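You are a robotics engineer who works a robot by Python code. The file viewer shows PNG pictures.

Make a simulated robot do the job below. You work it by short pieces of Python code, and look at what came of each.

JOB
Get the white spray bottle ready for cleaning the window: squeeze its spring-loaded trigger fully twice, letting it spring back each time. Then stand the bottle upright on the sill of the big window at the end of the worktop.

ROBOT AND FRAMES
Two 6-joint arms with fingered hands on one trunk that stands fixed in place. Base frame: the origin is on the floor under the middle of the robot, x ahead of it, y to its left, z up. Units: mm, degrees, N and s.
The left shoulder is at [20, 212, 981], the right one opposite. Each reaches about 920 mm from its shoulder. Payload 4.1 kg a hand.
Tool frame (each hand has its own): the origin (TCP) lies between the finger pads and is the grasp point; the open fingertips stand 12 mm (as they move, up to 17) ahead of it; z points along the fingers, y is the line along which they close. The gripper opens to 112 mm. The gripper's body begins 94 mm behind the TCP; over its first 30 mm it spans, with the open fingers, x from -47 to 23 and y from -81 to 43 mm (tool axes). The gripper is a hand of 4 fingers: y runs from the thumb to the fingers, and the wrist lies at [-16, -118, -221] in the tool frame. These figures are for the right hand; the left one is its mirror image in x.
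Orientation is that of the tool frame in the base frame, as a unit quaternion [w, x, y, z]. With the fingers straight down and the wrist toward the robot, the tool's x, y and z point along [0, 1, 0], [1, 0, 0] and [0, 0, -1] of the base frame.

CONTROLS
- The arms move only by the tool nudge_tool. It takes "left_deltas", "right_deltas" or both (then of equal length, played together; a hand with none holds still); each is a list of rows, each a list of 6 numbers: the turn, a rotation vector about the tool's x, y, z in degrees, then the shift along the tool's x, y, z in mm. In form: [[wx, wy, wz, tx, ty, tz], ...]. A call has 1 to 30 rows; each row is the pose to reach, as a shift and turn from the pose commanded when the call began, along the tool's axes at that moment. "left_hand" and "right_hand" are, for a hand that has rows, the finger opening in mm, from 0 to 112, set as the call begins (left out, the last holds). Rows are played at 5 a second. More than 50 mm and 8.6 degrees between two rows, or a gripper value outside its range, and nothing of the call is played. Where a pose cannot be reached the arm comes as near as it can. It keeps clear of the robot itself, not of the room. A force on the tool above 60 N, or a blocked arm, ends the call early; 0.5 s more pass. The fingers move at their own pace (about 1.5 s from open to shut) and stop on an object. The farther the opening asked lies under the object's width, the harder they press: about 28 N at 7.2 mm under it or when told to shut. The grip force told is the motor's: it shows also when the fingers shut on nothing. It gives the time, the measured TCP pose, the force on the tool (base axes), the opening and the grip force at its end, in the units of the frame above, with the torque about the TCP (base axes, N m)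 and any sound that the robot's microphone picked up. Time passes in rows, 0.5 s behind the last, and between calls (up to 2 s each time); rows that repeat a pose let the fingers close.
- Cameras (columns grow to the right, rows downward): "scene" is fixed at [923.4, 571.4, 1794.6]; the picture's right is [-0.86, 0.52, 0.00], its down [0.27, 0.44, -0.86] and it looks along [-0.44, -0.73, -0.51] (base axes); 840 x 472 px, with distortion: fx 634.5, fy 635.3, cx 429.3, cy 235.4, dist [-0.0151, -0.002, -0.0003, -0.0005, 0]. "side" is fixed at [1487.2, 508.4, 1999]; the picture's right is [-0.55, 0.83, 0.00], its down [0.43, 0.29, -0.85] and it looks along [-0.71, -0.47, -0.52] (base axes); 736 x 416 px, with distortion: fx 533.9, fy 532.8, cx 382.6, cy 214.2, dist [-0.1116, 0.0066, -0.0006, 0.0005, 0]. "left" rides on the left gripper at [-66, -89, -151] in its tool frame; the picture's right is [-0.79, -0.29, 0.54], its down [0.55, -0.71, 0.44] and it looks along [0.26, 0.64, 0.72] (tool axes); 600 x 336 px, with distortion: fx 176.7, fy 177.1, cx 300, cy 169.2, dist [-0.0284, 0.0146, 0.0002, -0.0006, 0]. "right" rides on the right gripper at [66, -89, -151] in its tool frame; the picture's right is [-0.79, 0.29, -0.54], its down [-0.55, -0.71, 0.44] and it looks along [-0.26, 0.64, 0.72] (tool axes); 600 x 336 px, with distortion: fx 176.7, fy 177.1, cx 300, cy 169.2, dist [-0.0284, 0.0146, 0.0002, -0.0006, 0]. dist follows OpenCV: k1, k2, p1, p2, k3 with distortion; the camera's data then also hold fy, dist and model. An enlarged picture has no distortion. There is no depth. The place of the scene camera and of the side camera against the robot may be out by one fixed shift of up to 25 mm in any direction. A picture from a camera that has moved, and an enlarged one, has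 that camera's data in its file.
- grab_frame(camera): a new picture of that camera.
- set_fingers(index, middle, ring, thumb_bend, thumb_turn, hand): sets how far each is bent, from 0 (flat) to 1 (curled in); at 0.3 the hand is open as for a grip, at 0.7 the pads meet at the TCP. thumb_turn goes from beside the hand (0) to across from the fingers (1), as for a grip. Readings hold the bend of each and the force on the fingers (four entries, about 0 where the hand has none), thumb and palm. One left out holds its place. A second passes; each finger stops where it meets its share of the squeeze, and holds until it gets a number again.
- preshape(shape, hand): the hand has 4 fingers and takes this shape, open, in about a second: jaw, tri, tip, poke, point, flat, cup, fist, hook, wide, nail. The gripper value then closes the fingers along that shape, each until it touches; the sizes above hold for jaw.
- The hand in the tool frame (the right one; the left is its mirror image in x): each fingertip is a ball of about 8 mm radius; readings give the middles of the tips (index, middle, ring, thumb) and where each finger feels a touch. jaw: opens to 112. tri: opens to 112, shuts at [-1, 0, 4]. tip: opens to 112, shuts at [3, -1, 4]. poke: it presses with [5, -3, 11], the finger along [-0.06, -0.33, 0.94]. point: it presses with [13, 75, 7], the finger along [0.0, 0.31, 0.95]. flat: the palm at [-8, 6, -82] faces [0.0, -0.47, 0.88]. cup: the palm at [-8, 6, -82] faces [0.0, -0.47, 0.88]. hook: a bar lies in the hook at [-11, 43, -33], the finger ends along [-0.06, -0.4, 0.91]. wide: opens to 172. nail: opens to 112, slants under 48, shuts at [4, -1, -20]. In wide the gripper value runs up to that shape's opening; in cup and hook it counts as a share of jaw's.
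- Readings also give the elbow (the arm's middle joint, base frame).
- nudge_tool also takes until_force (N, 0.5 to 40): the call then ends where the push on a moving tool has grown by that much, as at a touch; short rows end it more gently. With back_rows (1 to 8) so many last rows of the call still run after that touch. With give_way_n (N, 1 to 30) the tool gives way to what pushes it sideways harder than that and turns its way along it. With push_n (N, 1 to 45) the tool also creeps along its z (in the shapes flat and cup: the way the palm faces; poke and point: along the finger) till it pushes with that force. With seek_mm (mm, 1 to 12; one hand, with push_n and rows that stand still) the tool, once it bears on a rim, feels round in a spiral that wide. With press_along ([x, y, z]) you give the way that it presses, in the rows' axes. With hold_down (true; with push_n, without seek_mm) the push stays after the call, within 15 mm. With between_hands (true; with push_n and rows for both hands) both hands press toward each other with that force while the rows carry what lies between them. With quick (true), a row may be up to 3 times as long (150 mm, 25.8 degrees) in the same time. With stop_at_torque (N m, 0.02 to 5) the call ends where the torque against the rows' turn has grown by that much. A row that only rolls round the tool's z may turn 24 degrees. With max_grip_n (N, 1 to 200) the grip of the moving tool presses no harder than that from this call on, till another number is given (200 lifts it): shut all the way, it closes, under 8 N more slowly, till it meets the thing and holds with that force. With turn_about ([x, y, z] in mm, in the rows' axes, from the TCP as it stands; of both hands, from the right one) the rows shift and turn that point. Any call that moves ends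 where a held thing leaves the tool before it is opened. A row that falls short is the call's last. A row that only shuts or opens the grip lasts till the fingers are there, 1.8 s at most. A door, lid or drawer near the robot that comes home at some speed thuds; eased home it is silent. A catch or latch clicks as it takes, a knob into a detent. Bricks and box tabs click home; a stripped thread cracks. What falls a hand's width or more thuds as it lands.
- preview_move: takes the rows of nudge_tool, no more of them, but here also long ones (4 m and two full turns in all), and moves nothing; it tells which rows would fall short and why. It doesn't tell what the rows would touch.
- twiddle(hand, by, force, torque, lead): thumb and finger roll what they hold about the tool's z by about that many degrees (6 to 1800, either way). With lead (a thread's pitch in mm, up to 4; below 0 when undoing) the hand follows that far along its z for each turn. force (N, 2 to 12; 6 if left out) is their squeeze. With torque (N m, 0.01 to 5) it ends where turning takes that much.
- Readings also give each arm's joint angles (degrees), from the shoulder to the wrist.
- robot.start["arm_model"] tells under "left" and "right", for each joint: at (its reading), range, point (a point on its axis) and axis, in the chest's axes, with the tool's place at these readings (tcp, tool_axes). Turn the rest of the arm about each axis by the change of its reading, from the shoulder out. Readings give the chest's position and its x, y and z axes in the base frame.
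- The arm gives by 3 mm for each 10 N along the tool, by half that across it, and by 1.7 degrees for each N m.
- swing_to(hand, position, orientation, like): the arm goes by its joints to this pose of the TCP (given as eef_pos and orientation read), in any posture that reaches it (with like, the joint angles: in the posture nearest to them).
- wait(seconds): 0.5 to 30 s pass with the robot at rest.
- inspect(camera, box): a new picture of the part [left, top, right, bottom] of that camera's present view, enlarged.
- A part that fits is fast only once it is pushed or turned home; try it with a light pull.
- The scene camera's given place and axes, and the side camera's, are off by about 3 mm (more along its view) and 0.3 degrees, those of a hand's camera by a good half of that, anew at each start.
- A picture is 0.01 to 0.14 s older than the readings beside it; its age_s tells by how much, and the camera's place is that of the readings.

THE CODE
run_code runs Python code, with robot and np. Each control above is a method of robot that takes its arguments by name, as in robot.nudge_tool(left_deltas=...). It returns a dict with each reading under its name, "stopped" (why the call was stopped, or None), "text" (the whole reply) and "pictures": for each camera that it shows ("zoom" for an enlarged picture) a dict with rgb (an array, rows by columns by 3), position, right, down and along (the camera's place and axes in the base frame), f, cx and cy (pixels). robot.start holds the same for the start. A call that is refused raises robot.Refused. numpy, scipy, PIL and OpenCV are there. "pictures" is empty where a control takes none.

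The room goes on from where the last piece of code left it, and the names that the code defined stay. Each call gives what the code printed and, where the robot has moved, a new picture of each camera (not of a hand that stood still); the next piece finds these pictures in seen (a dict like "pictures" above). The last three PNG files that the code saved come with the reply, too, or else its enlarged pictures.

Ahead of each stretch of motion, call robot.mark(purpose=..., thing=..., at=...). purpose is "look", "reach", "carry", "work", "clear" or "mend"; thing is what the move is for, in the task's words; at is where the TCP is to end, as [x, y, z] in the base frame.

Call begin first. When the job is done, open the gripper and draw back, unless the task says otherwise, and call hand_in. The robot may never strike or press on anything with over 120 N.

Request:
begin()

```text
The code runs in /workdir/runs/start0.
t: 0.0
left_eef_pos: [320.9, -16.0, 1253.4]
left_orientation: [0.0, 0.858, 0.514, 0.0]
left_ft_force: [-0.2, 0.7, -0.1]
left_ft_torque: [-0.01, -0.02, 0.01]
left_gripper_width: 111.8
left_grasp_force: 0.2
left_shape: jaw
left_bend: [0.3, 0.3, 0.3, 0.3, 0.97]
left_finger forces: [0.0, 0.0, 0.0, 0.0, 0.1, 0.1]
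left_fingertips: [[-12.4, 63.4, 3.9], [11.4, 64.3, 4.1], [34.1, 63.9, 0.0], [-0.5, -64.9, 2.2]]
left_joint angles: [-65.5, 8.0, 0.0, 86.2, -30.4, 74.0, 37.0]
left_elbow: [60.6, 261.4, 1349.5]
right_eef_pos: [306.1, -349.4, 1253.9]
right_orientation: [0.0, 0.857, 0.515, 0.0]
right_ft_force: [-0.2, 0.4, -0.3]
right_ft_torque: [-0.01, 0.03, -0.01]
right_gripper_width: 111.4
right_grasp_force: 0.1
right_shape: jaw
right_bend: [0.3, 0.3, 0.3, 0.3, 0.97]
right_finger forces: [0.0, 0.0, 0.0, 0.1, 0.0, 0.1]
right_fingertips: [[12.2, 62.7, 3.7], [-11.4, 64.3, 3.6], [-33.6, 63.7, 0.4], [0.4, -63.5, 2.4]]
right_joint angles: [-37.1, -17.1, 0.0, 97.1, -48.7, 91.0, 54.0]
right_elbow: [-42.8, -376.9, 1307.5]
chest position: [-0.3, 0.2, 980.5]
chest axes: [[1.0, 0.0, 0.0], [0.0, 1.0, 0.0], [0.0, 0.0, 1.0]]
at 0 s; pictures: scene, right, left, side
```

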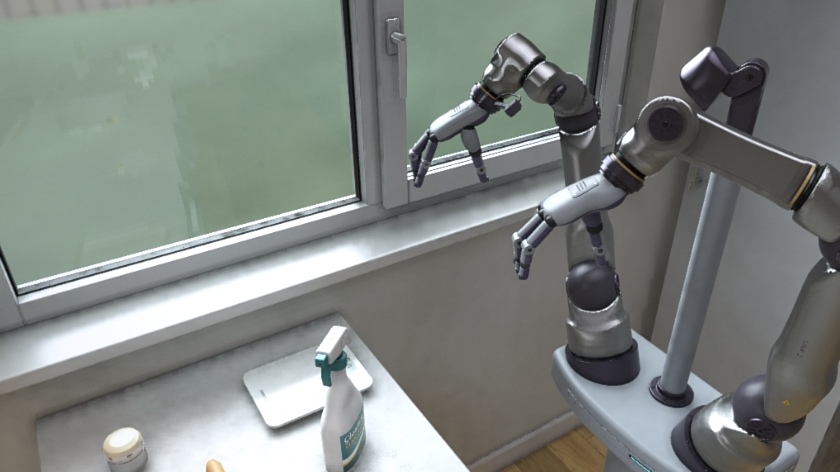

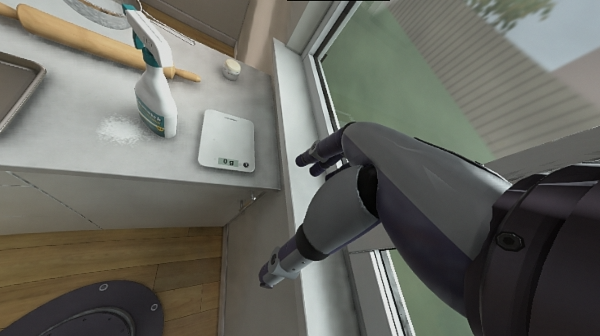

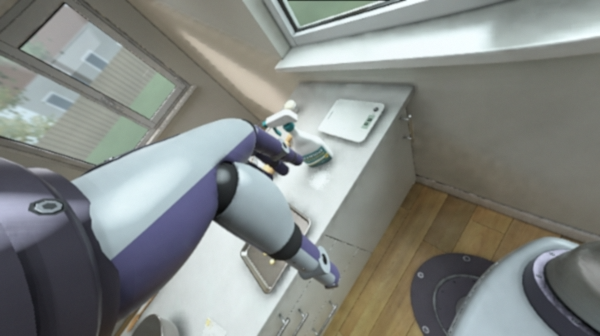

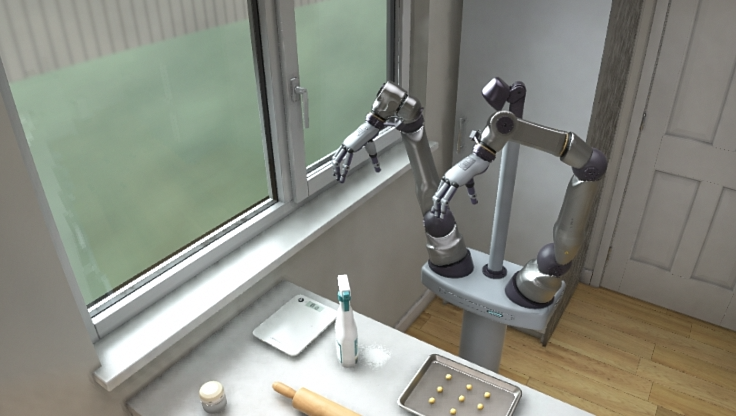

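```python
import numpy as np, json
from PIL import Image
S=robot.start
print(S.keys())
for k,v in S['pictures'].items():
    print(k,{a:(b if a!='rgb' else b.shape) for a,b in v.items()})
print(json.dumps(S['arm_model'],default=lambda o:o.tolist() if hasattr(o,'tolist') else str(o)))
z1=robot.inspect(camera='scene',box=[280,310,420,472])
z2=robot.inspect(camera='side',box=[300,265,400,375])
z3=robot.inspect(camera='right',box=[100,0,210,145])
for z in (z1,z2,z3):
    print({a:(b if a!='rgb' else b.shape) for a,b in z['pictures']['zoom'].items()})
```

```text
dict_keys(['stopped', 'text', 't', 'left_eef_pos', 'left_orientation', 'left_ft_force', 'left_ft_torque', 'left_gripper_width', 'left_grasp_force', 'left_shape', 'left_bend', 'left_finger forces', 'left_fingertips', 'left_joint angles', 'left_elbow', 'right_eef_pos', 'right_orientation', 'right_ft_force', 'right_ft_torque', 'right_gripper_width', 'right_grasp_force', 'right_shape', 'right_bend', 'right_finger forces', 'right_fingertips', 'right_joint angles', 'right_elbow', 'chest position', 'chest axes', 'pictures', 'arm_model'])
scene {'position': array([ 923.4,  571.4, 1794.6]), 'right': array([-0.8555,  0.5179,  0.    ]), 'down': array([ 0.2653,  0.4383, -0.8588]), 'along': array([-0.4447, -0.7346, -0.5124]), 'f': 634.5, 'cx': 429.3, 'cy': 235.4, 'fy': 635.3, 'dist': array([-0.0151, -0.002 , -0.0003, -0.0005,  0.    ]), 'model': 'radial', 'age_s': 0.024, 'rgb': (472, 840, 3)}
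right {'position': array([ 258.3, -249.3, 1405.4]), 'right': array([-0.1199, -0.8338,  0.539 ]), 'down': array([-0.8872, -0.1536, -0.435 ]), 'along': array([ 0.4455, -0.5304, -0.7213]), 'f': 176.7, 'cx': 300.0, 'cy': 169.2, 'fy': 177.1, 'dist': array([-0.0284,  0.0146,  0.0002, -0.0006,  0.    ]), 'model': 'radial', 'age_s': 0.032, 'rgb': (336, 600, 3)}
left {'position': array([ 210. ,  -30.3, 1402.7]), 'right': array([-0.6245, -0.5647, -0.5396]), 'down': array([-0.3664,  0.8219, -0.4361]), 'along': array([ 0.6897, -0.0746, -0.7202]), 'f': 176.7, 'cx': 300.0, 'cy': 169.2, 'fy': 177.1, 'dist': array([-0.0284,  0.0146,  0.0002, -0.0006,  0.    ]), 'model': 'radial', 'age_s': 0.032, 'rgb': (336, 600, 3)}
side {'position': array([1487.2,  508.4, 1999. ]), 'right': array([-0.5541,  0.8324,  0.    ]), 'down': array([ 0.4332,  0.2884, -0.8539]), 'along': array([-0.7108, -0.4732, -0.5204]), 'f': 533.9, 'cx': 382.6, 'cy': 214.2, 'fy': 532.8, 'dist': array([-0.1116,  0.0066, -0.0006,  0.0005,  0.    ]), 'model': 'radial', 'age_s': 0.043, 'rgb': (416, 736, 3)}
{"left": {"at": [-65.48, 8.03, 0.0, 86.21, -30.4, 73.98, 37.05], "range": [[-129.0, 129.0], [-84.0, 118.0], [0.0, 0.0], [2.0, 147.0], [-164.0, 164.0], [-115.0, 115.0], [-172.0, 172.0]], "point": [[20.0, 156.6, -151.4], [20.0, 211.9, 0.0], [26.5, 236.5, 108.7], [56.5, 261.4, 368.9], [94.8, 192.6, 425.5], [223.9, 54.9, 494.3], [261.1, 35.1, 438.5]], "axis": [[0.0, 0.3429, 0.9394], [0.9098, 0.3899, -0.1423], [0.0, 0.0, 0.0], [0.9098, 0.3899, -0.1423], [-0.4139, 0.8777, -0.2416], [0.8002, 0.4773, 0.3631], [-0.5314, 0.2836, 0.7983]], "slides": [false, false, false, false, false, false, false], "tcp": [320.5, -15.3, 273.0], "tool_axes": [[0.4712, 0.882, 0.0002], [0.8821, -0.4712, 0.0006], [0.0007, -0.0001, -1.0]]}, "right": {"at":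 [-37.11, -17.14, 0.0, 97.08, -48.69, 91.04, 54.04], "range": [[-129.0, 129.0], [-84.0, 118.0], [0.0, 0.0], [2.0, 147.0], [-164.0, 164.0], [-115.0, 115.0], [-172.0, 172.0]], "point": [[20.0, -156.6, -151.4], [20.0, -211.9, 0.0], [-6.2, -267.2, 93.4], [-39.8, -380.1, 328.7], [25.7, -351.2, 394.0], [194.0, -307.5, 494.7], [231.1, -327.4, 438.8]], "axis": [[0.0, 0.3429, -0.9394], [-0.6033, 0.7492, 0.2735], [0.0, 0.0, 0.0], [-0.6033, 0.7492, 0.2735], [0.7853, 0.4981, 0.3678], [-0.2936, 0.8225, -0.4871], [0.5308, -0.2835, -0.7987]], "slides": [false, false, false, false, false, false, false], "tcp": [306.0, -348.7, 273.3], "tool_axes": [[0.4711, 0.8821, 0.0], [0.8821, -0.4711, 0.0], [-0.0001, 0.0, -1.0]]}}
{'position': array([ 923.4,  571.4, 1794.6]), 'right': array([-0.8555,  0.5179,  0.    ]), 'down': array([ 0.2653,  0.4383, -0.8588]), 'along': array([-0.4447, -0.7346, -0.5124]), 'f': 1852.6, 'cx': 651.9, 'cy': -217.6, 'age_s': 0.024, 'rgb': (475, 840, 3)}
{'position': array([1487.2,  508.4, 1999. ]), 'right': array([-0.5541,  0.8324,  0.    ]), 'down': array([ 0.4332,  0.2884, -0.8539]), 'along': array([-0.7108, -0.4732, -0.5204]), 'f': 1975.5, 'cx': 490.4, 'cy': -188.7, 'age_s': 0.043, 'rgb': (416, 736, 3)}
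{'position': array([ 258.3, -249.3, 1405.4]), 'right': array([-0.1199, -0.8338,  0.539 ]), 'down': array([-0.8872, -0.1536, -0.435 ]), 'along': array([ 0.4455, -0.5304, -0.7213]), 'f': 399.8, 'cx': 630.8, 'cy': 386.8, 'age_s': 0.032, 'rgb': (332, 600, 3)}
at 0 s; pictures: 002_zoom.png, 003_zoom.png, 004_zoom.png
```

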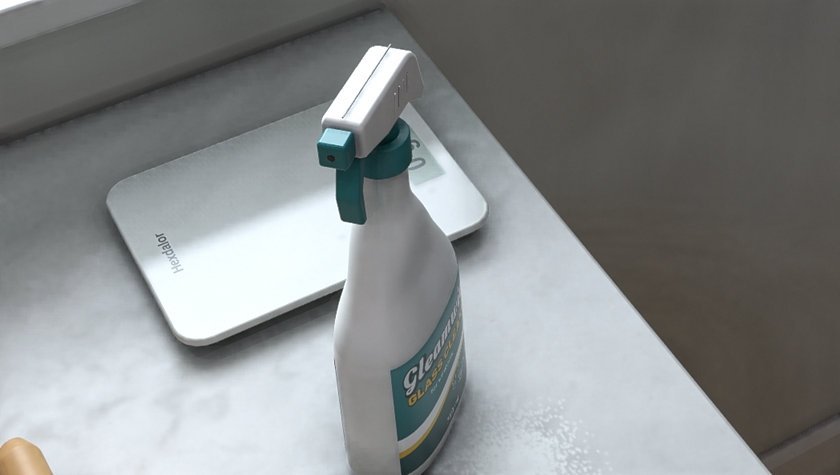

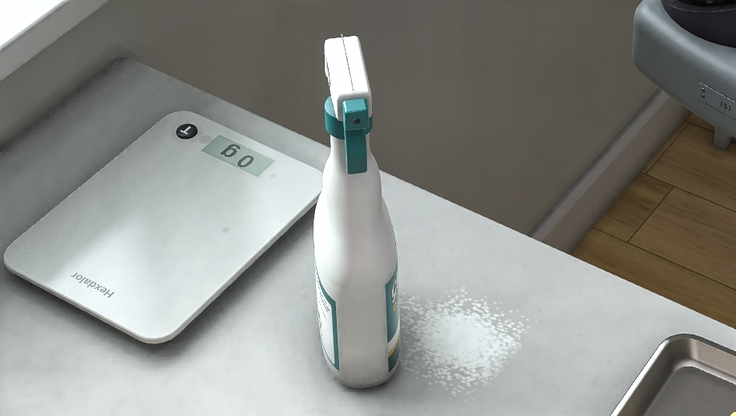

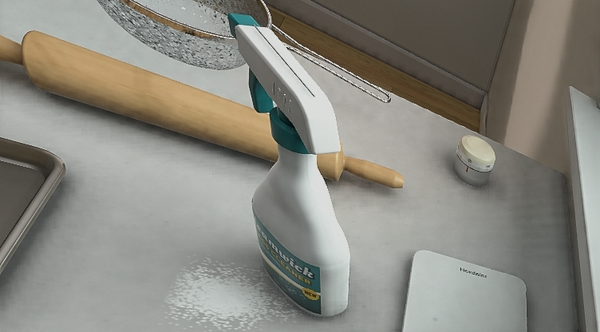

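```python
import cv2
def unit(v): v=np.array(v,float); return v/np.linalg.norm(v)
def ray(p,u,v):
    fy=p.get('fy',p['f'])
    if 'dist' in p and p['dist'] is not None:
        K=np.array([[p['f'],0,p['cx']],[0,fy,p['cy']],[0,0,1.]])
        x,y=cv2.undistortPoints(np.array([[[u,v]]],float),K,np.array(p['dist'],float))[0,0]
    else:
        x=(u-p['cx'])/p['f']; y=(v-p['cy'])/fy
    return np.array(p['position'],float),unit(x*np.array(p['right'])+y*np.array(p['down'])+np.array(p['along']))
def proj(p,X):
    d=np.atleast_2d(np.array(X,float))-np.array(p['position'])
    c=np.stack([d@np.array(p['right']),d@np.array(p['down']),d@np.array(p['along'])],1)
    fy=p.get('fy',p['f'])
    K=np.array([[p['f'],0,p['cx']],[0,fy,p['cy']],[0,0,1.]])
    D=np.array(p['dist'],float) if 'dist' in p and p['dist'] is not None else np.zeros(5)
    uv,_=cv2.projectPoints(c,np.zeros(3),np.zeros(3),K,D)
    return uv[:,0,:]
def tri(*rays):
    A=np.zeros((3,3));b=np.zeros(3)
    for o,d in rays:
        M=np.eye(3)-np.outer(d,d);A+=M;b+=M@o
    X=np.linalg.solve(A,b)
    return X,[round(float(np.linalg.norm((np.eye(3)-np.outer(d,d))@(X-o))),1) for o,d in rays]
def onz(r,z):
    o,d=r; return o+d*(z-o[2])/d[2]
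Z={}
def zoom(name,cam,box):
    z=robot.inspect(camera=cam,box=box)['pictures']['zoom']; Z[name]=z; return z
zoom('sc_head','scene',[290,318,400,398])
zoom('si_head','side',[315,268,375,328])
zoom('r_head','right',[105,0,195,75])
```

```text
at 0 s; pictures: 005_zoom.png, 006_zoom.png, 007_zoom.png
```

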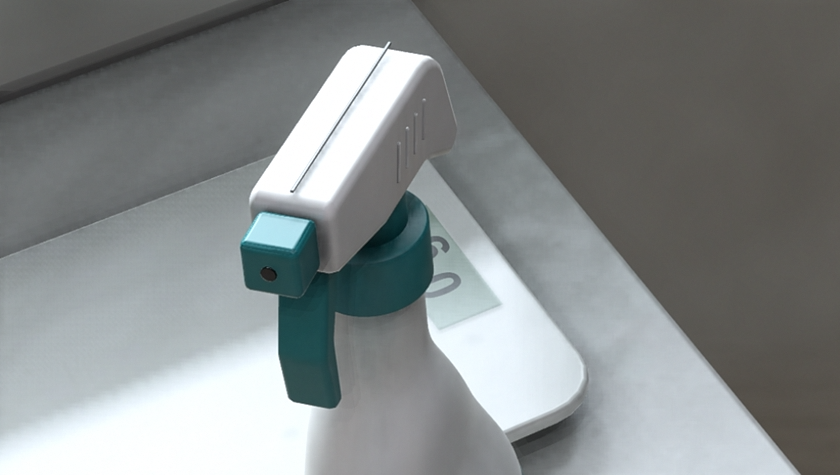

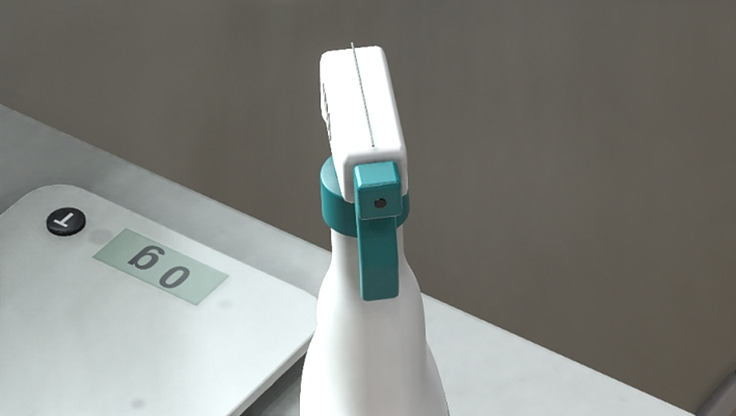

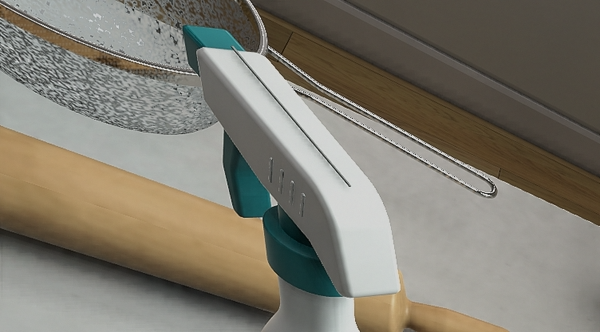

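```python
zoom('l_bot','left',[245,95,355,175])
zoom('sc_hands','scene',[390,110,640,290])
zoom('si_hands','side',[320,120,500,230])
```

```text
at 0 s; pictures: 008_zoom.png, 009_zoom.png, 010_zoom.png
```

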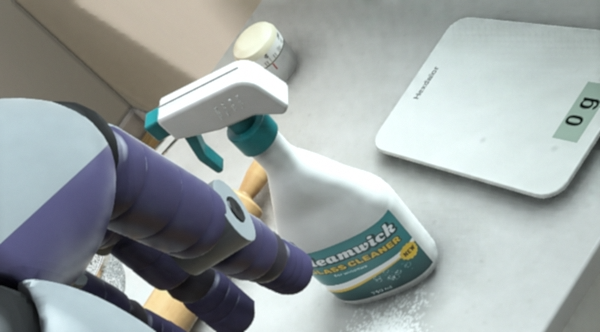

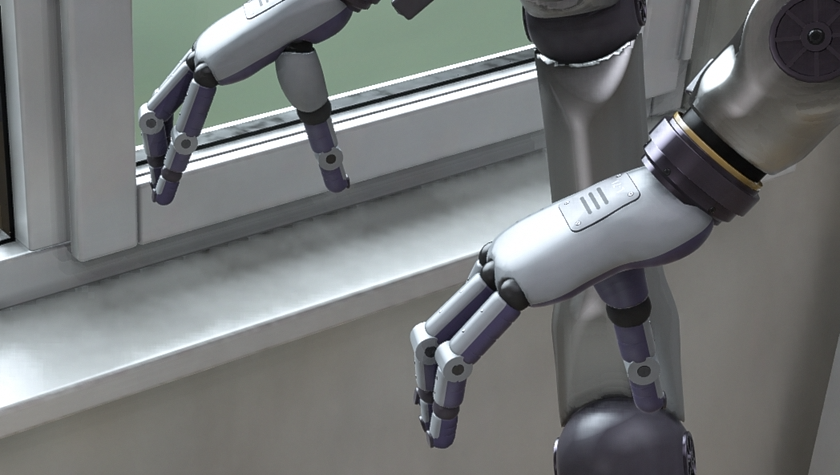

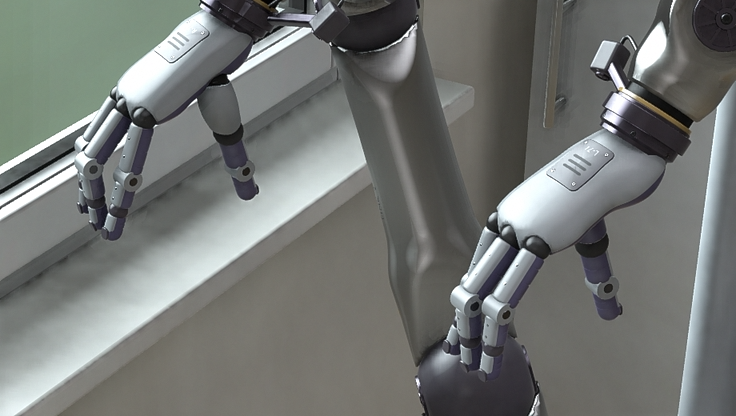

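```python
from scipy.spatial.transform import Rotation as Rot
def Rq(q): return Rot.from_quat([q[1],q[2],q[3],q[0]]).as_matrix()
def qR(R):
    q=Rot.from_matrix(R).as_quat(); q=np.array([q[3],q[0],q[1],q[2]]); return q if q[0]>=0 else -q
def tips(r,h):
    R=Rq(r[h+'_orientation']); return np.array(r[h+'_eef_pos'])+np.array(r[h+'_fingertips'])@R.T
for h in ('left','right'):
    T=tips(S,h)
    print(h,T.round(1))
    for n in ('sc_hands','si_hands'):
        print(n,proj(Z[n],T).round(1).tolist())
print('l_bot',proj(Z['l_bot'],tips(S,'left')).round(1).tolist())
# ridge ends
print('ridge front',tri(ray(Z['sc_head'],292,191),ray(Z['si_head'],373,146)), tri(ray(Z['r_head'],233,47),ray(Z['l_bot'],160,106)))
print('ridge back',tri(ray(Z['sc_head'],389,43),ray(Z['si_head'],352,43)), tri(ray(Z['r_head'],350,186),ray(Z['l_bot'],238,68)))
print('nozzle',tri(ray(Z['sc_head'],268,273),ray(Z['si_head'],380,203)))
print('trigger tip',tri(ray(Z['sc_head'],312,404),ray(Z['si_head'],381,299)))
zoom('l_head','left',[262,105,318,145])
```

```text
left [[ 370.9  -56.8 1249.5]
 [ 383.   -36.3 1249.3]
 [ 393.3  -16.1 1253.4]
 [ 263.4   14.2 1251.2]]
sc_hands [[442.8, 408.8], [448.7, 431.8], [457.3, 448.4], [663.3, 411.1]]
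si_hands [[467.9, 347.0], [485.1, 362.7], [503.7, 372.4], [621.1, 310.4]]
right [[ 367.2 -368.1 1250.2]
 [ 357.5 -389.6 1250.3]
 [ 346.6 -409.  1253.5]
 [ 250.2 -319.2 1251.5]]
sc_hands [[178.7, 204.4], [175.0, 190.1], [174.4, 173.2], [348.9, 191.4]]
si_hands [[128.1, 233.1], [113.9, 221.4], [103.1, 206.7], [259.9, 192.1]]
l_bot [[290.4, 262.3], [230.4, 303.6], [168.2, 338.2], [418.7, 732.9]]
ridge front (array([ 680.48214745, -139.09853664, 1153.918705  ]), [0.9, 0.9]) (array([ 673.40826701, -128.94611771, 1150.51896175]), [0.3, 0.3])
ridge back (array([ 633.18417226, -184.84086553, 1150.61683506]), [0.9, 0.9]) (array([ 627.93242177, -174.15521609, 1145.5793441 ]), [0.1, 0.1])
nozzle (array([ 693.33515427, -126.77801802, 1141.95378549]), [0.8, 0.8])
trigger tip (array([ 682.06289767, -137.37477314, 1082.69423375]), [0.7, 0.7])
at 0 s; pictures: 011_zoom.png
```

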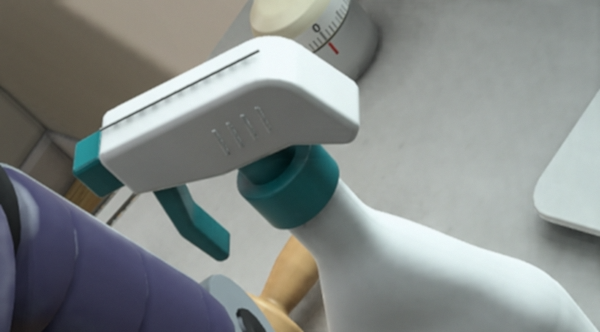

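```python
a=tri(ray(Z['sc_hands'],650,400),ray(Z['si_hands'],609,308)); print(a, a[0]-tips(S,'left')[3])
a=tri(ray(Z['sc_hands'],335,181),ray(Z['si_hands'],247,188)); print(a, a[0]-tips(S,'right')[3])
a=tri(ray(Z['sc_hands'],442,437),ray(Z['si_hands'],490,369)); print(a, a[0]-tips(S,'left')[2])
a=tri(ray(Z['sc_hands'],164,195),ray(Z['si_hands'],114,230)); print(a, a[0]-tips(S,'right')[0])
print('ridge front',tri(ray(Z['r_head'],233,47),ray(Z['l_head'],100,130)))
print('ridge back',tri(ray(Z['r_head'],350,186),ray(Z['l_head'],259,51)))
zoom('sc_sill','scene',[0,190,420,420])
zoom('si_sill','side',[70,190,330,416])
zoom('r_sill','right',[180,20,360,220])
```

```text
(array([ 265.34840297,    4.80066678, 1252.72826794]), [1.3, 1.3]) [ 1.90705946 -9.37818004  1.52826794]
(array([ 257.57577463, -327.24756046, 1257.2897944 ]), [1.0, 1.0]) [ 7.35838776 -8.00620018  5.7897944 ]
(array([ 397.24522521,  -25.35149973, 1256.04945966]), [0.8, 0.8]) [ 3.91585738 -9.26979235  2.64945966]
(array([ 375.00858221, -376.12044308, 1255.1995815 ]), [1.0, 1.0]) [ 7.81821695 -8.06307798  4.9995815 ]
ridge front (array([ 676.30475681, -128.11497243, 1149.12378288]), [0.0, 0.0])
ridge back (array([ 627.70814317, -174.19919368, 1145.84360611]), [0.0, 0.0])
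at 0 s; pictures: 012_zoom.png, 013_zoom.png, 014_zoom.png
```

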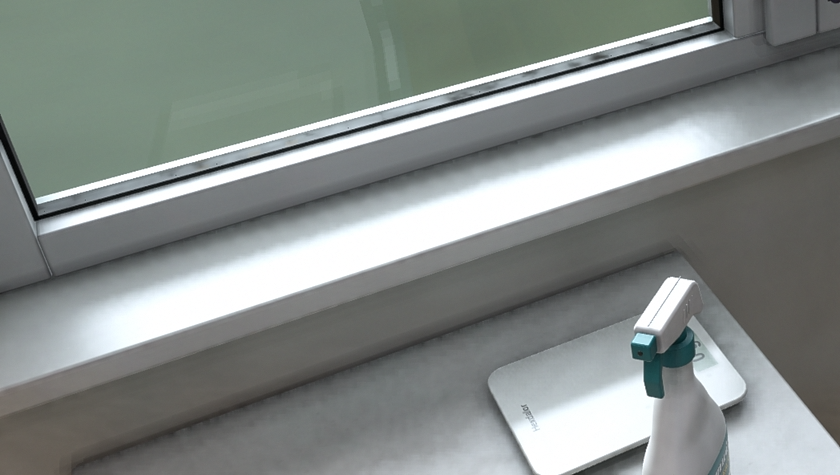

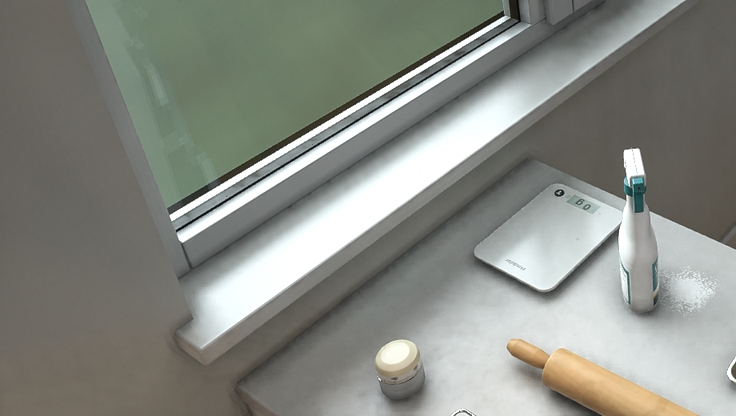

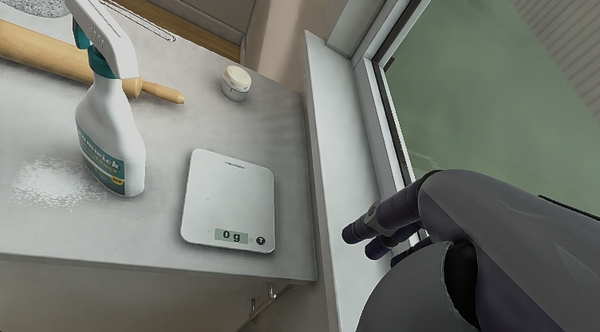

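```python
SH=np.array([5.,-9.5,4.])
def fix(p):
    p=dict(p); 
    if not p.get('fixed'): p['position']=np.array(p['position'])-SH; p['fixed']=True
    return p
for k in list(Z):
    if k[:2] in('sc','si'): Z[k]=fix(Z[k])
_zoom=zoom
def zoom(name,cam,box):
    z=robot.inspect(camera=cam,box=box)['pictures']['zoom']
    if cam in('scene','side'): z=fix(z)
    Z[name]=z; return z
P0={k:(fix(v) if k in('scene','side') else v) for k,v in S['pictures'].items()}
Z['sc_bot']=fix(z1['pictures']['zoom']);Z['si_bot']=fix(z2['pictures']['zoom']);Z['r_bot']=z3['pictures']['zoom']
print('worktop corner',tri(ray(Z['sc_sill'],677,252),ray(Z['si_sill'],531,157),ray(Z['r_sill'],317,283)))
print('worktop far corner',tri(ray(Z['sc_sill'],72,466),ray(Z['si_sill'],236,383),ray(Z['r_sill'],302,93)))
print('sill end corner',tri(ray(Z['si_sill'],201,351),ray(Z['r_sill'],305,30)))
print('frame corner bottom',tri(ray(Z['sc_sill'],52,275),ray(Z['si_sill'],191,269)))
print('frame corner top',tri(ray(Z['sc_sill'],38,236),ray(Z['si_sill'],182,243)))
print('glass corner',tri(ray(Z['sc_sill'],36,219),ray(Z['si_sill'],176,231)))
print('glass corner2',tri(ray(Z['sc_sill'],724,29),ray(Z['si_sill'],520,23)))
for z in (1000,1010,1020,1030,1040):
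    print(z,'front edge',onz(ray(Z['sc_sill'],0,391),z).round(),onz(ray(Z['sc_sill'],840,115),z).round(),onz(ray(Z['si_sill'],201,351),z).round(),onz(ray(Z['si_sill'],690,0),z).round(),onz(ray(Z['r_sill'],305,30),z).round(),onz(ray(Z['r_sill'],341,331),z).round())
```

```text
worktop corner (array([ 485.54700173, -543.9470012 ,  870.12677013]), [2.5, 1.5, 2.4])
worktop far corner (array([1118.46583866, -534.92970772,  876.39347014]), [1.7, 1.4, 0.3])
sill end corner (array([1161.56889607, -479.37451987, 1024.76460202]), [0.7, 0.7])
frame corner bottom (array([1087.25081429, -623.39519191, 1031.1453947 ]), [0.4, 0.4])
frame corner top (array([1085.29791507, -625.20879795, 1077.14585562]), [0.9, 0.9])
glass corner (array([1082.74008796, -637.5025609 , 1089.72353012]), [2.3, 2.3])
glass corner2 (array([ 354.47268358, -667.85635824, 1073.49112431]), [2.9, 2.9])
1000 front edge [1141. -513. 1000.] [ 272. -530. 1000.] [1153. -506. 1000.] [ -19. -512. 1000.] [1219. -493. 1000.] [ 350. -508. 1000.]
1010 front edge [1138. -499. 1010.] [ 280. -516. 1010.] [1157. -496. 1010.] [  -4. -501. 1010.] [1195. -487. 1010.] [ 347. -502. 1010.]
1020 front edge [1135. -485. 1020.] [ 288. -502. 1020.] [1160. -485. 1020.] [  12. -491. 1020.] [1172. -481. 1020.] [ 345. -495. 1020.]
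1030 front edge [1133. -472. 1030.] [ 296. -488. 1030.] [1163. -475. 1030.] [  27. -481. 1030.] [1148. -475. 1030.] [ 343. -489. 1030.]
1040 front edge [1130. -458. 1040.] [ 304. -473. 1040.] [1167. -465. 1040.] [  42. -470. 1040.] [1124. -469. 1040.] [ 341. -483. 1040.]
at 0 s; pictures: none, as the robot has not moved
```

```python
ang=np.radians(44.)
F=np.array([np.cos(ang),np.sin(ang),0]); Lf=np.array([-np.sin(ang),np.cos(ang),0]); UP=np.array([0,0,1.])
O=np.array([652.,-151.5,0])
def rectify(p,O,F,lat=0,s=(-80,80),z=(1040,1170),k=5,Lv=None):
    if Lv is None: Lv=np.cross(UP,F)
    ss=np.arange(s[0],s[1],1/k); zz=np.arange(z[1],z[0],-1/k)
    A,B=np.meshgrid(ss,zz)
    X=O+A[...,None]*F+B[...,None]*UP+lat*Lv
    uv=proj(p,X.reshape(-1,3)).reshape(A.shape+(2,)).astype(np.float32)
    im=cv2.remap(np.ascontiguousarray(p['rgb']),uv[...,0],uv[...,1],cv2.INTER_CUBIC)
    for a in range(int(np.ceil(s[0]/10)*10),int(s[1]),10):
        x=int((a-s[0])*k); cv2.line(im,(x,0),(x,im.shape[0]),(255,0,0) if a==0 else (255,255,0),1) if a%20==0 else None
        if a%20==0: cv2.putText(im,str(a),(x+2,12),0,0.4,(255,0,0),1)
    for b in range(int(np.ceil(z[0]/20)*20),int(z[1]),20):
        y=int((z[1]-b)*k); cv2.line(im,(0,y),(im.shape[1],y),(255,255,0),1); cv2.putText(im,str(b),(2,y-2),0,0.4,(255,0,0),1)
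    return im
Image.fromarray(rectify(Z['l_head'],O,F)).save('a.png')
Image.fromarray(rectify(Z['l_bot'],O,F,s=(-100,100),z=(850,1170),k=2.5)).save('b.png')
Image.fromarray(np.hstack([rectify(Z['sc_bot'],O,F,s=(-100,100),z=(850,1170),k=2.5),rectify(Z['r_bot'],O,F,s=(-100,100),z=(850,1170),k=2.5)])).save('c.png')
```

```text
at 0 s; pictures: a.png, b.png, c.png
```

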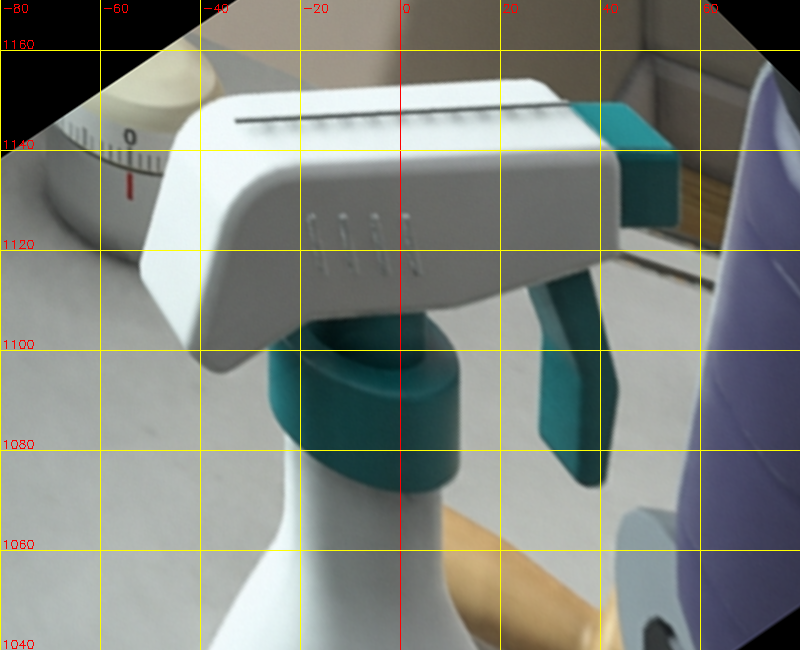

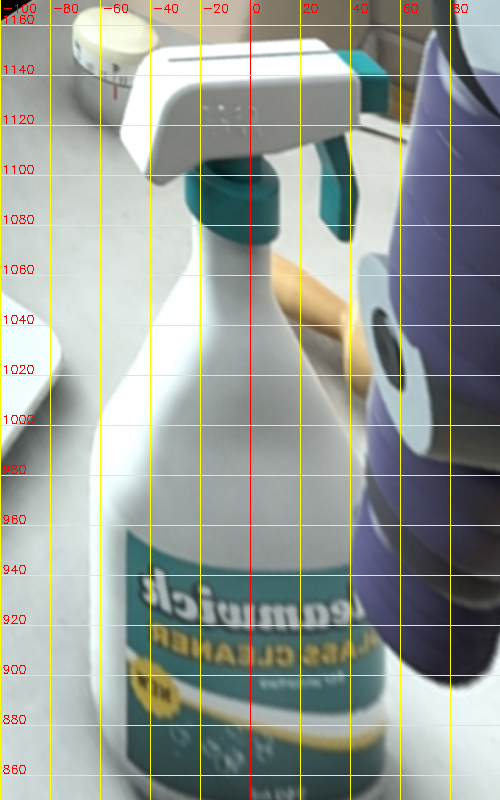

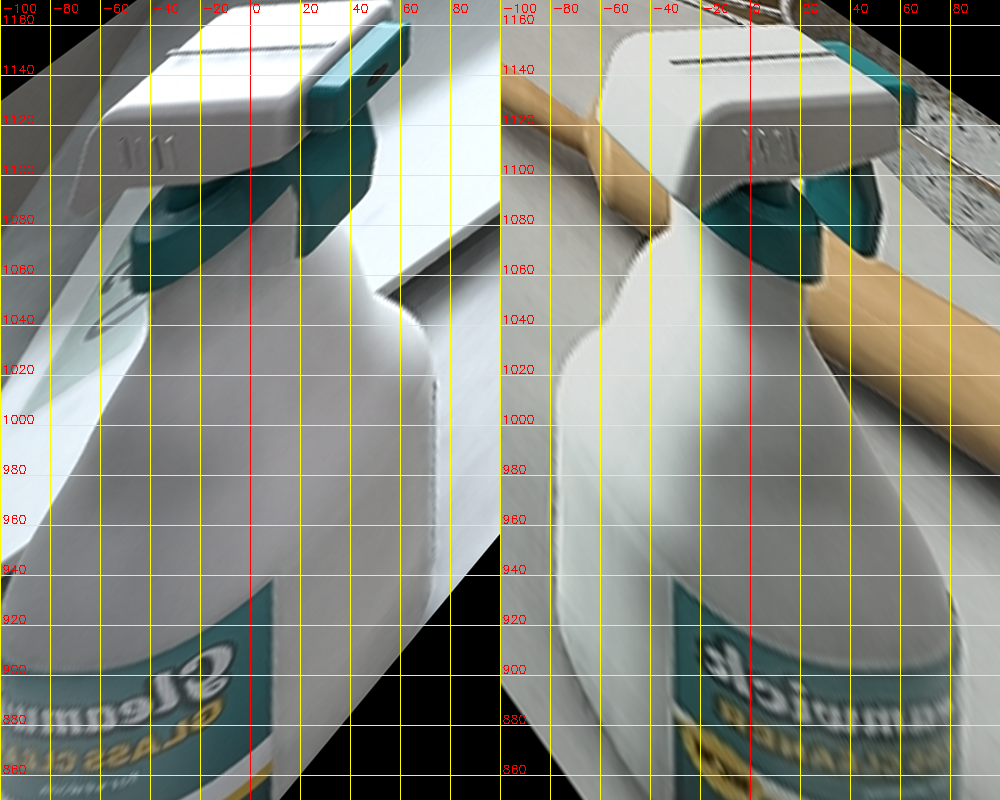

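```python
zoom('sc_rh','scene',[395,90,515,200])
zoom('si_rh','side',[320,115,400,190])
zoom('r_h','right',[230,90,500,310])
```

```text
at 0 s; pictures: 015_zoom.png, 016_zoom.png, 017_zoom.png
```

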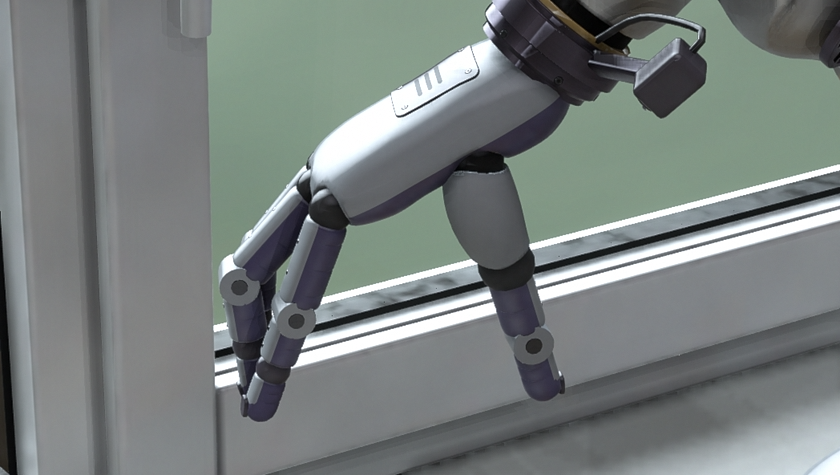

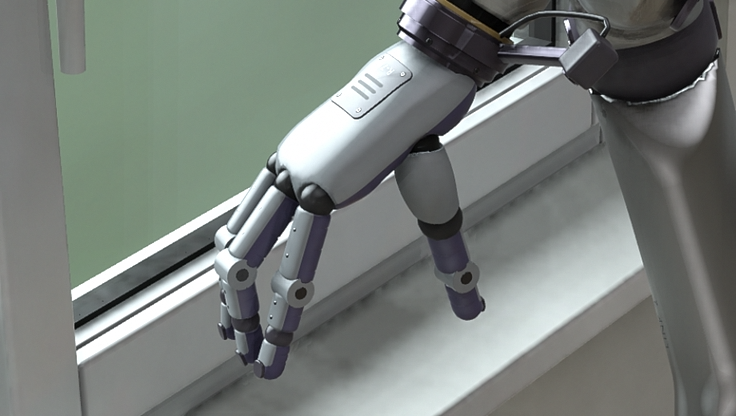

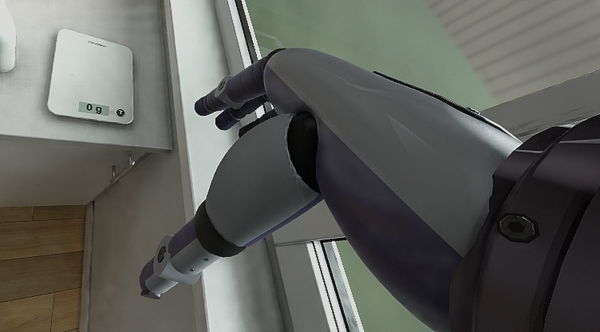

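```python
zoom('sc_lh','scene',[500,160,650,290])
zoom('si_lh','side',[415,145,500,225])
zoom('l_h','left',[130,80,400,310])
```

```text
at 0 s; pictures: 018_zoom.png, 019_zoom.png, 020_zoom.png
```

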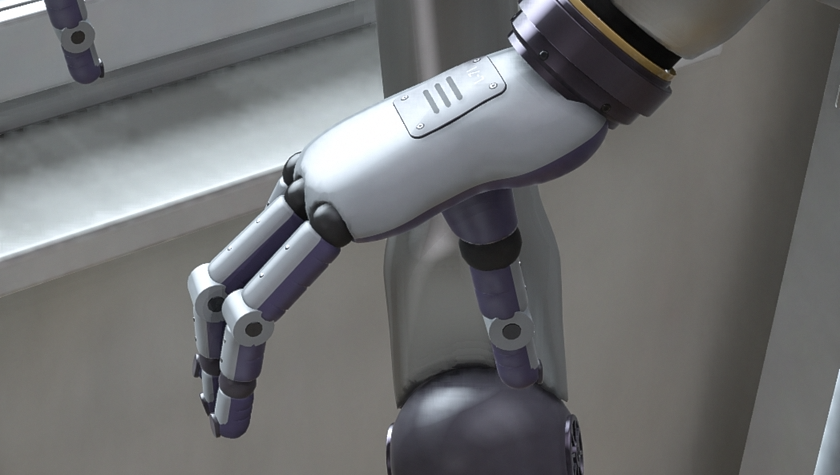

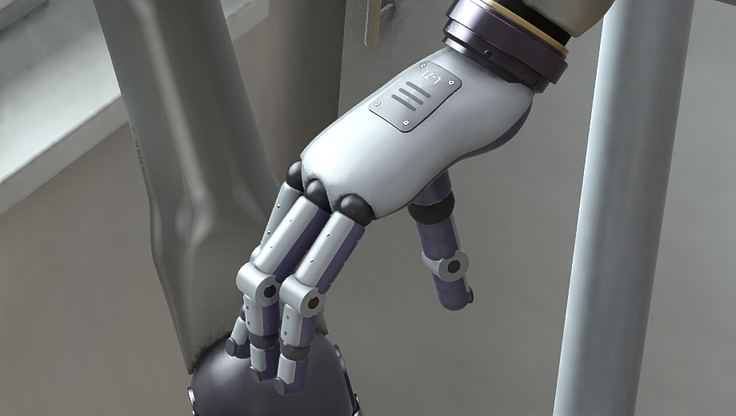

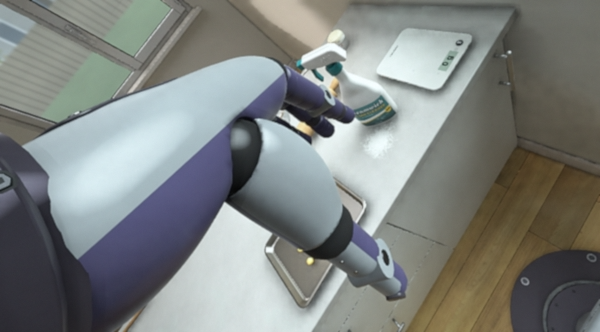

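```python
def totool(r,h,X): return (np.array(X)-np.array(r[h+'_eef_pos']))@Rq(r[h+'_orientation'])
pts={'i_mcp':((329,208),(316,199)),'i_pip_side':((296,320),(300,294)),'i_dip':((273,371),(279,336)),'i_tip':((261,404),(269,364)),
'm_mcp':((314,187),(289,185)),'m_pip_side':((239,288),(241,274)),'m_dip':((248,349),(247,323)),
't_cmc':((478,165),(423,146)),'t_mcp':((506,268),(441,221)),'t_ip_side':((534,345),(467,277)),'t_tip':((543,383),(467,304))}
for k,(a,b) in pts.items():
    X,e=tri(ray(Z['sc_rh'],*a),ray(Z['si_rh'],*b)); print(k,totool(S,'right',X).round(1),e)
pts={'r_mcp':((331,224),(356,210)),'r_pip_side':((254,329),(313,303)),'r_dip':((236,385),(295,349)),'r_tip':((231,420),(290,378)),
'm_pip_side':((215,303),(270,290)),
't_mcp':((490,247),(431,207)),'t_ip_side':((511,331),(454,266)),'t_tip':((517,366),(454,294))}
for k,(a,b) in pts.items():
    X,e=tri(ray(Z['sc_lh'],*a),ray(Z['si_lh'],*b)); print('L',k,totool(S,'left',X).round(1),e)
AM=S['arm_model']; CH=np.array(S['chest position'])
def fk(h,q,full=False):
    m=AM[h]; R=np.eye(3); t=np.zeros(3); pts=[]
    for i in range(7):
        p=np.array(m['point'][i]); ax=np.array(m['axis'][i])
        pts.append(R@p+t+CH)
        if np.linalg.norm(ax)<.5: continue
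        Ri=Rot.from_rotvec(unit(ax)*np.radians(q[i]-m['at'][i])).as_matrix()
        t=R@(p-Ri@p)+t; R=R@Ri
    P=R@np.array(m['tcp'])+t+CH; Rt=R@np.array(m['tool_axes']).T
    return (P,Rt,np.array(pts)) if full else (P,Rt)
from scipy.optimize import least_squares
IDX=[0,1,3,4,5,6]
def ik(h,P,R,q0):
    rg=np.array(AM[h]['range'])[IDX]
    def f(x):
        q=np.zeros(7);q[IDX]=x; p,r=fk(h,q)
        return np.r_[p-P,200*Rot.from_matrix(r@R.T).as_rotvec()]
    s=least_squares(f,np.clip(np.array(q0,float)[IDX],rg[:,0]+.01,rg[:,1]-.01),bounds=(rg[:,0],rg[:,1]))
    q=np.zeros(7);q[IDX]=s.x; return q,np.linalg.norm(s.fun)
def ikall(h,P,R,n=30):
    rg=np.array(AM[h]['range']); out=[]; rs=np.random.RandomState(0)
    for i in range(n):
        q,e=ik(h,P,R,rs.uniform(rg[:,0],rg[:,1]))
        if e<1 and not any(np.abs(q-o).max()<2 for o in out): out.append(q)
    return out
for h in ('left','right'): print(fk(h,S[h+'_joint angles'],True)[2].round())
```

```text
i_mcp [ 13.7  34.5 -89. ] [1.5, 1.5]
i_pip_side [ 20.9  49.2 -39.8] [1.9, 1.9]
i_dip [ 12.5  58.9 -12.3] [1.3, 1.3]
i_tip [ 9.4 64.2  5.1] [1.1, 1.1]
m_mcp [ -9.1  39.7 -89.4] [1.7, 1.7]
m_pip_side [ -2.6  73.  -46.1] [1.0, 1.0]
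m_dip [ -6.4  69.3 -14.4] [1.4, 1.4]
t_cmc [  15.9  -28.6 -107.6] [1.9, 1.9]
t_mcp [  6.8 -43.7 -56.2] [1.7, 1.7]
t_ip_side [ 12.1 -56.8 -21.3] [1.7, 1.7]
t_tip [ -1.3 -63.8   3.5] [1.3, 1.3]
L r_mcp [ 35.4  31.5 -90.7] [2.1, 2.1]
L r_pip_side [ 43.5  59.7 -48.5] [2.0, 2.0]
L r_dip [ 35.4  62.9 -17.5] [1.4, 1.4]
L r_tip [33.  63.1  1.3] [1.3, 1.3]
L m_pip_side [ 22.4  71.5 -48.3] [1.8, 1.8]
L t_mcp [ -3.9 -47.1 -54.5] [2.6, 2.6]
L t_ip_side [  7.  -57.6 -20.6] [2.1, 2.1]
L t_tip [ -0.4 -65.5   2.3] [2.4, 2.4]
[[  20.  157.  829.]
 [  20.  212.  981.]
 [  26.  237. 1089.]
 [  56.  262. 1349.]
 [  94.  193. 1406.]
 [ 223.   55. 1475.]
 [ 261.   35. 1419.]]
[[  20. -156.  829.]
 [  20. -212.  981.]
 [  -6. -267. 1074.]
 [ -40. -380. 1309.]
 [  26. -351. 1375.]
 [ 194. -307. 1475.]
 [ 231. -327. 1419.]]
at 0 s; pictures: none, as the robot has not moved
```

```python
def leftR(head,roll=12.):
    a=np.radians(head); f=np.array([np.cos(a),np.sin(a),0]); r=np.radians(roll)
    y=f*np.cos(r)+UP*np.sin(r); z=np.cross(f,UP); x=np.cross(y,z)
    return np.stack([x,y,z],1)
AX=O-7.5*F; print(AX)
G=np.array([AX[0],AX[1],1068.])
qL0=np.array(S['left_joint angles']); qR0=np.array(S['right_joint angles'])
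np.set_printoptions(suppress=True,linewidth=170,precision=1)
print(leftR(44).round(2))
for name,P,R in [('pre',G+100*Lf,leftR(44)),('grip',G,leftR(44)),('sill400',np.array([400,-548,1226.]),leftR(0)),('sill400up',np.array([400,-548,1256.]),leftR(0)),('sill430',np.array([430,-548,1226.]),leftR(15)),('sill380',np.array([380,-548,1256.]),leftR(-10))]:
    print(name)
    for q in ikall('left',P,R): print('  ',q,fk('left',q,True)[2][[3,5]].round().tolist())
zoom('sc_handle','scene',[340,0,470,220]); zoom('si_handle','side',[255,60,345,210])
```

```text
[ 646.6049515  -156.70993778    0.        ]
[[ 0.1  0.7  0.7]
 [ 0.1  0.7 -0.7]
 [-1.   0.2  0. ]]
pre
   [-42.   45.6   0.  115.4  31.3 -77.2  50.8] [[236.0, 109.0, 1268.0], [343.0, -3.0, 1027.0]]
grip
   [-42.2  55.7   0.   91.   34.2 -65.2  42.6] [[263.0, 67.0, 1225.0], [412.0, -75.0, 1027.0]]
   [ -29.1   54.8    0.   103.3 -161.6   72.6 -126.2] [[304.0, 127.0, 1208.0], [412.0, -75.0, 1027.0]]
sill400
   [-65.7  71.4   0.   29.2  83.7 -12.2 -13.1] [[170.0, -71.0, 1174.0], [288.0, -327.0, 1185.0]]
   [ -59.6   69.3    0.    50.  -162.7   21.2 -126.7] [[202.0, -47.0, 1179.0], [288.0, -327.0, 1185.0]]
sill400up
   [-63.   72.5   0.   21.9 116.2 -10.5 -46.6] [[186.0, -68.0, 1165.0], [288.0, -327.0, 1215.0]]
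   [ -60.3   69.5    0.    45.1 -155.9   17.  -133.6] [[198.0, -50.0, 1179.0], [288.0, -327.0, 1215.0]]
sill430
   [-68.1  95.    0.    2.  -91.4  29.1 159.4] [[157.0, -132.0, 1033.0], [264.0, -364.0, 1186.0]]
   [ -64.7   75.7    0.    43.2 -128.9   33.9 -158.5] [[177.0, -83.0, 1148.0], [264.0, -363.0, 1185.0]]
sill380
at 0 s; pictures: 021_zoom.png, 022_zoom.png
```

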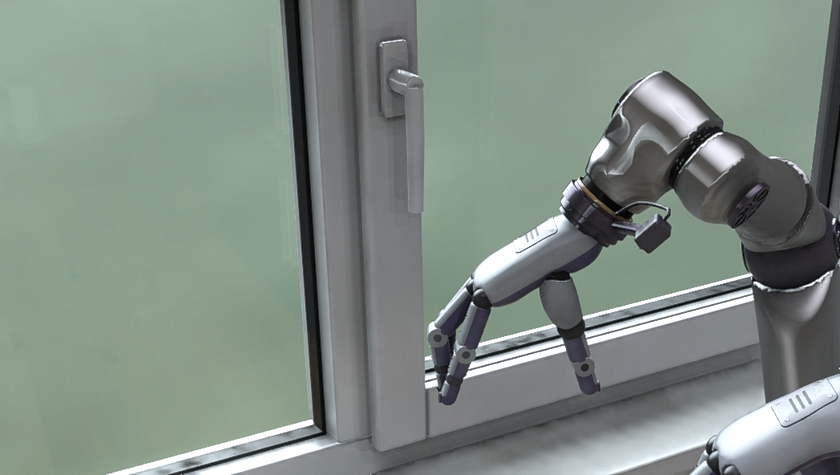

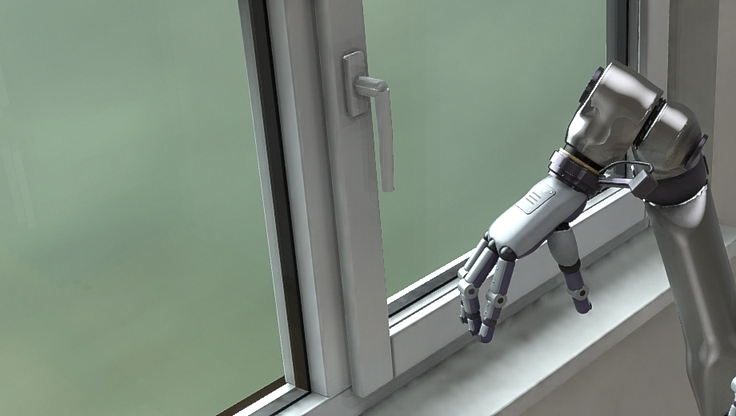

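```python
print('handle tip',tri(ray(Z['sc_handle'],415,211),ray(Z['si_handle'],388,190)))
print('handle top',tri(ray(Z['sc_handle'],414,80),ray(Z['si_handle'],382,86)))
print('mullion bot a',tri(ray(Z['sc_handle'],376,450),ray(Z['si_handle'],361,399)))
print('mullion bot b',tri(ray(Z['sc_handle'],426,438),ray(Z['si_handle'],392,377)))
print('glass corner',tri(ray(Z['sc_handle'],326,433),ray(Z['si_handle'],309,391)))
qg=np.array([-42.2,55.7,0,91,34.2,-65.2,42.6])
for x in (280,320,360):
  for hd in (-30,-15,0,15):
    for z in (1226,1256):
        q,e=ik('left',np.array([x,-545.,z]),leftR(hd),[-65.7,71.4,0,35,70,-20,0]); print(x,hd,z,q,round(e,1),fk('left',q,True)[2][[3,5]].round().tolist())
```

```text
handle tip (array([ 289.6, -567.4, 1349.5]), [1.3, 1.3])
handle top (array([ 290.6, -562.7, 1476.2]), [2.4, 2.4])
mullion bot a (array([ 320. , -613.8, 1067.7]), [2.1, 2.1])
mullion bot b (array([ 252.6, -620.1, 1063.8]), [0.0, 0.0])
glass corner (array([ 352.7, -671.1, 1074.4]), [0.0, 0.0])
280 -30 1226 [-62.5  64.9   0.   42.3  99.6  20.8 -26.9] 0.0 [[182.0, -39.0, 1205.0], [294.0, -297.0, 1185.0]]
280 -30 1256 [-64.5  64.7   0.   36.5  83.5  18.6  -9.3] 0.0 [[171.0, -43.0, 1208.0], [294.0, -297.0, 1215.0]]
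280 -15 1226 [-75.   60.5   0.   61.6  18.2 -21.6  57.4] 0.0 [[108.0, -46.0, 1236.0], [229.0, -302.0, 1185.0]]
280 -15 1256 [-75.   59.9   0.   55.   26.3 -14.9  48.9] 0.0 [[108.0, -44.0, 1239.0], [229.0, -302.0, 1215.0]]
280 0 1226 [-78.5  61.7   0.   53.4  60.3 -28.8  15.7] 0.0 [[88.0, -56.0, 1232.0], [168.0, -324.0, 1185.0]]
280 0 1256 [-77.7  61.    0.   47.7  70.9 -25.5   3.5] 0.0 [[93.0, -52.0, 1235.0], [168.0, -324.0, 1215.0]]
280 15 1226 [-82.3  67.2   0.   41.6  78.2 -44.4  -3.8] 0.0 [[67.0, -83.0, 1206.0], [114.0, -360.0, 1185.0]]
280 15 1256 [-81.9  67.1   0.   35.6  84.3 -43.  -12.5] 0.0 [[70.0, -82.0, 1206.0], [114.0, -360.0, 1215.0]]
320 -30 1226 [-60.9  69.5   0.   31.5  83.1  22.2  -9.7] 0.0 [[195.0, -51.0, 1179.0], [334.0, -297.0, 1185.0]]
320 -30 1256 [-62.8  70.3   0.   24.6  67.6  21.9   7.3] 0.0 [[185.0, -60.0, 1177.0], [334.0, -297.0, 1215.0]]
320 -15 1226 [-71.6  63.1   0.   57.2   9.8 -19.1  64.4] 0.0 [[130.0, -52.0, 1221.0], [269.0, -302.0, 1185.0]]
320 -15 1256 [-62.4  63.3   0.   43.  129.6   7.5 -58. ] 0.0 [[181.0, -32.0, 1213.0], [269.0, -302.0, 1215.0]]
320 0 1226 [-74.8  63.7   0.   48.6  60.3 -24.5  14. ] 0.0 [[112.0, -60.0, 1220.0], [208.0, -324.0, 1185.0]]
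320 0 1256 [-73.7  63.3   0.   42.2  74.3 -20.8  -1.5] 0.0 [[118.0, -56.0, 1222.0], [208.0, -324.0, 1215.0]]
320 15 1226 [-78.6  68.9   0.   37.6  78.8 -40.5  -6.1] 0.0 [[91.0, -85.0, 1196.0], [154.0, -360.0, 1185.0]]
320 15 1256 [-78.1  69.1   0.   31.   86.3 -39.1 -16. ] 0.0 [[94.0, -85.0, 1195.0], [154.0, -360.0, 1215.0]]
360 -30 1226 [-59.7  78.1   0.   12.7  62.2  26.4  13.1] 0.0 [[207.0, -75.0, 1129.0], [374.0, -297.0, 1185.0]]
360 -30 1256 [-61.6  80.7   0.    3.1  48.3  28.   28.6] 5.4 [[197.0, -88.0, 1116.0], [367.0, -294.0, 1212.0]]
360 -15 1226 [-60.3  67.6   0.   37.1 111.3   8.4 -40.1] 0.0 [[197.0, -43.0, 1189.0], [309.0, -302.0, 1185.0]]
360 -15 1256 [-66.1  67.8   0.   32.1  54.2   2.6  18.5] 0.0 [[165.0, -59.0, 1193.0], [309.0, -302.0, 1215.0]]
360 0 1226 [-70.8  66.5   0.   41.6  64.  -19.2   8.6] 0.0 [[136.0, -64.0, 1204.0], [248.0, -324.0, 1185.0]]
360 0 1256 [-69.2  66.5   0.   34.3  84.7 -15.6 -13.5] 0.0 [[146.0, -61.0, 1203.0], [248.0, -324.0, 1215.0]]
360 15 1226 [-74.8  71.4   0.   31.5  81.4 -36.2 -10.7] 0.0 [[115.0, -89.0, 1180.0], [194.0, -360.0, 1185.0]]
360 15 1256 [-74.1  72.3   0.   23.5  91.2 -35.1 -22.9] 0.0 [[120.0, -91.0, 1175.0], [194.0, -360.0, 1215.0]]
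at 0 s; pictures: none, as the robot has not moved
```

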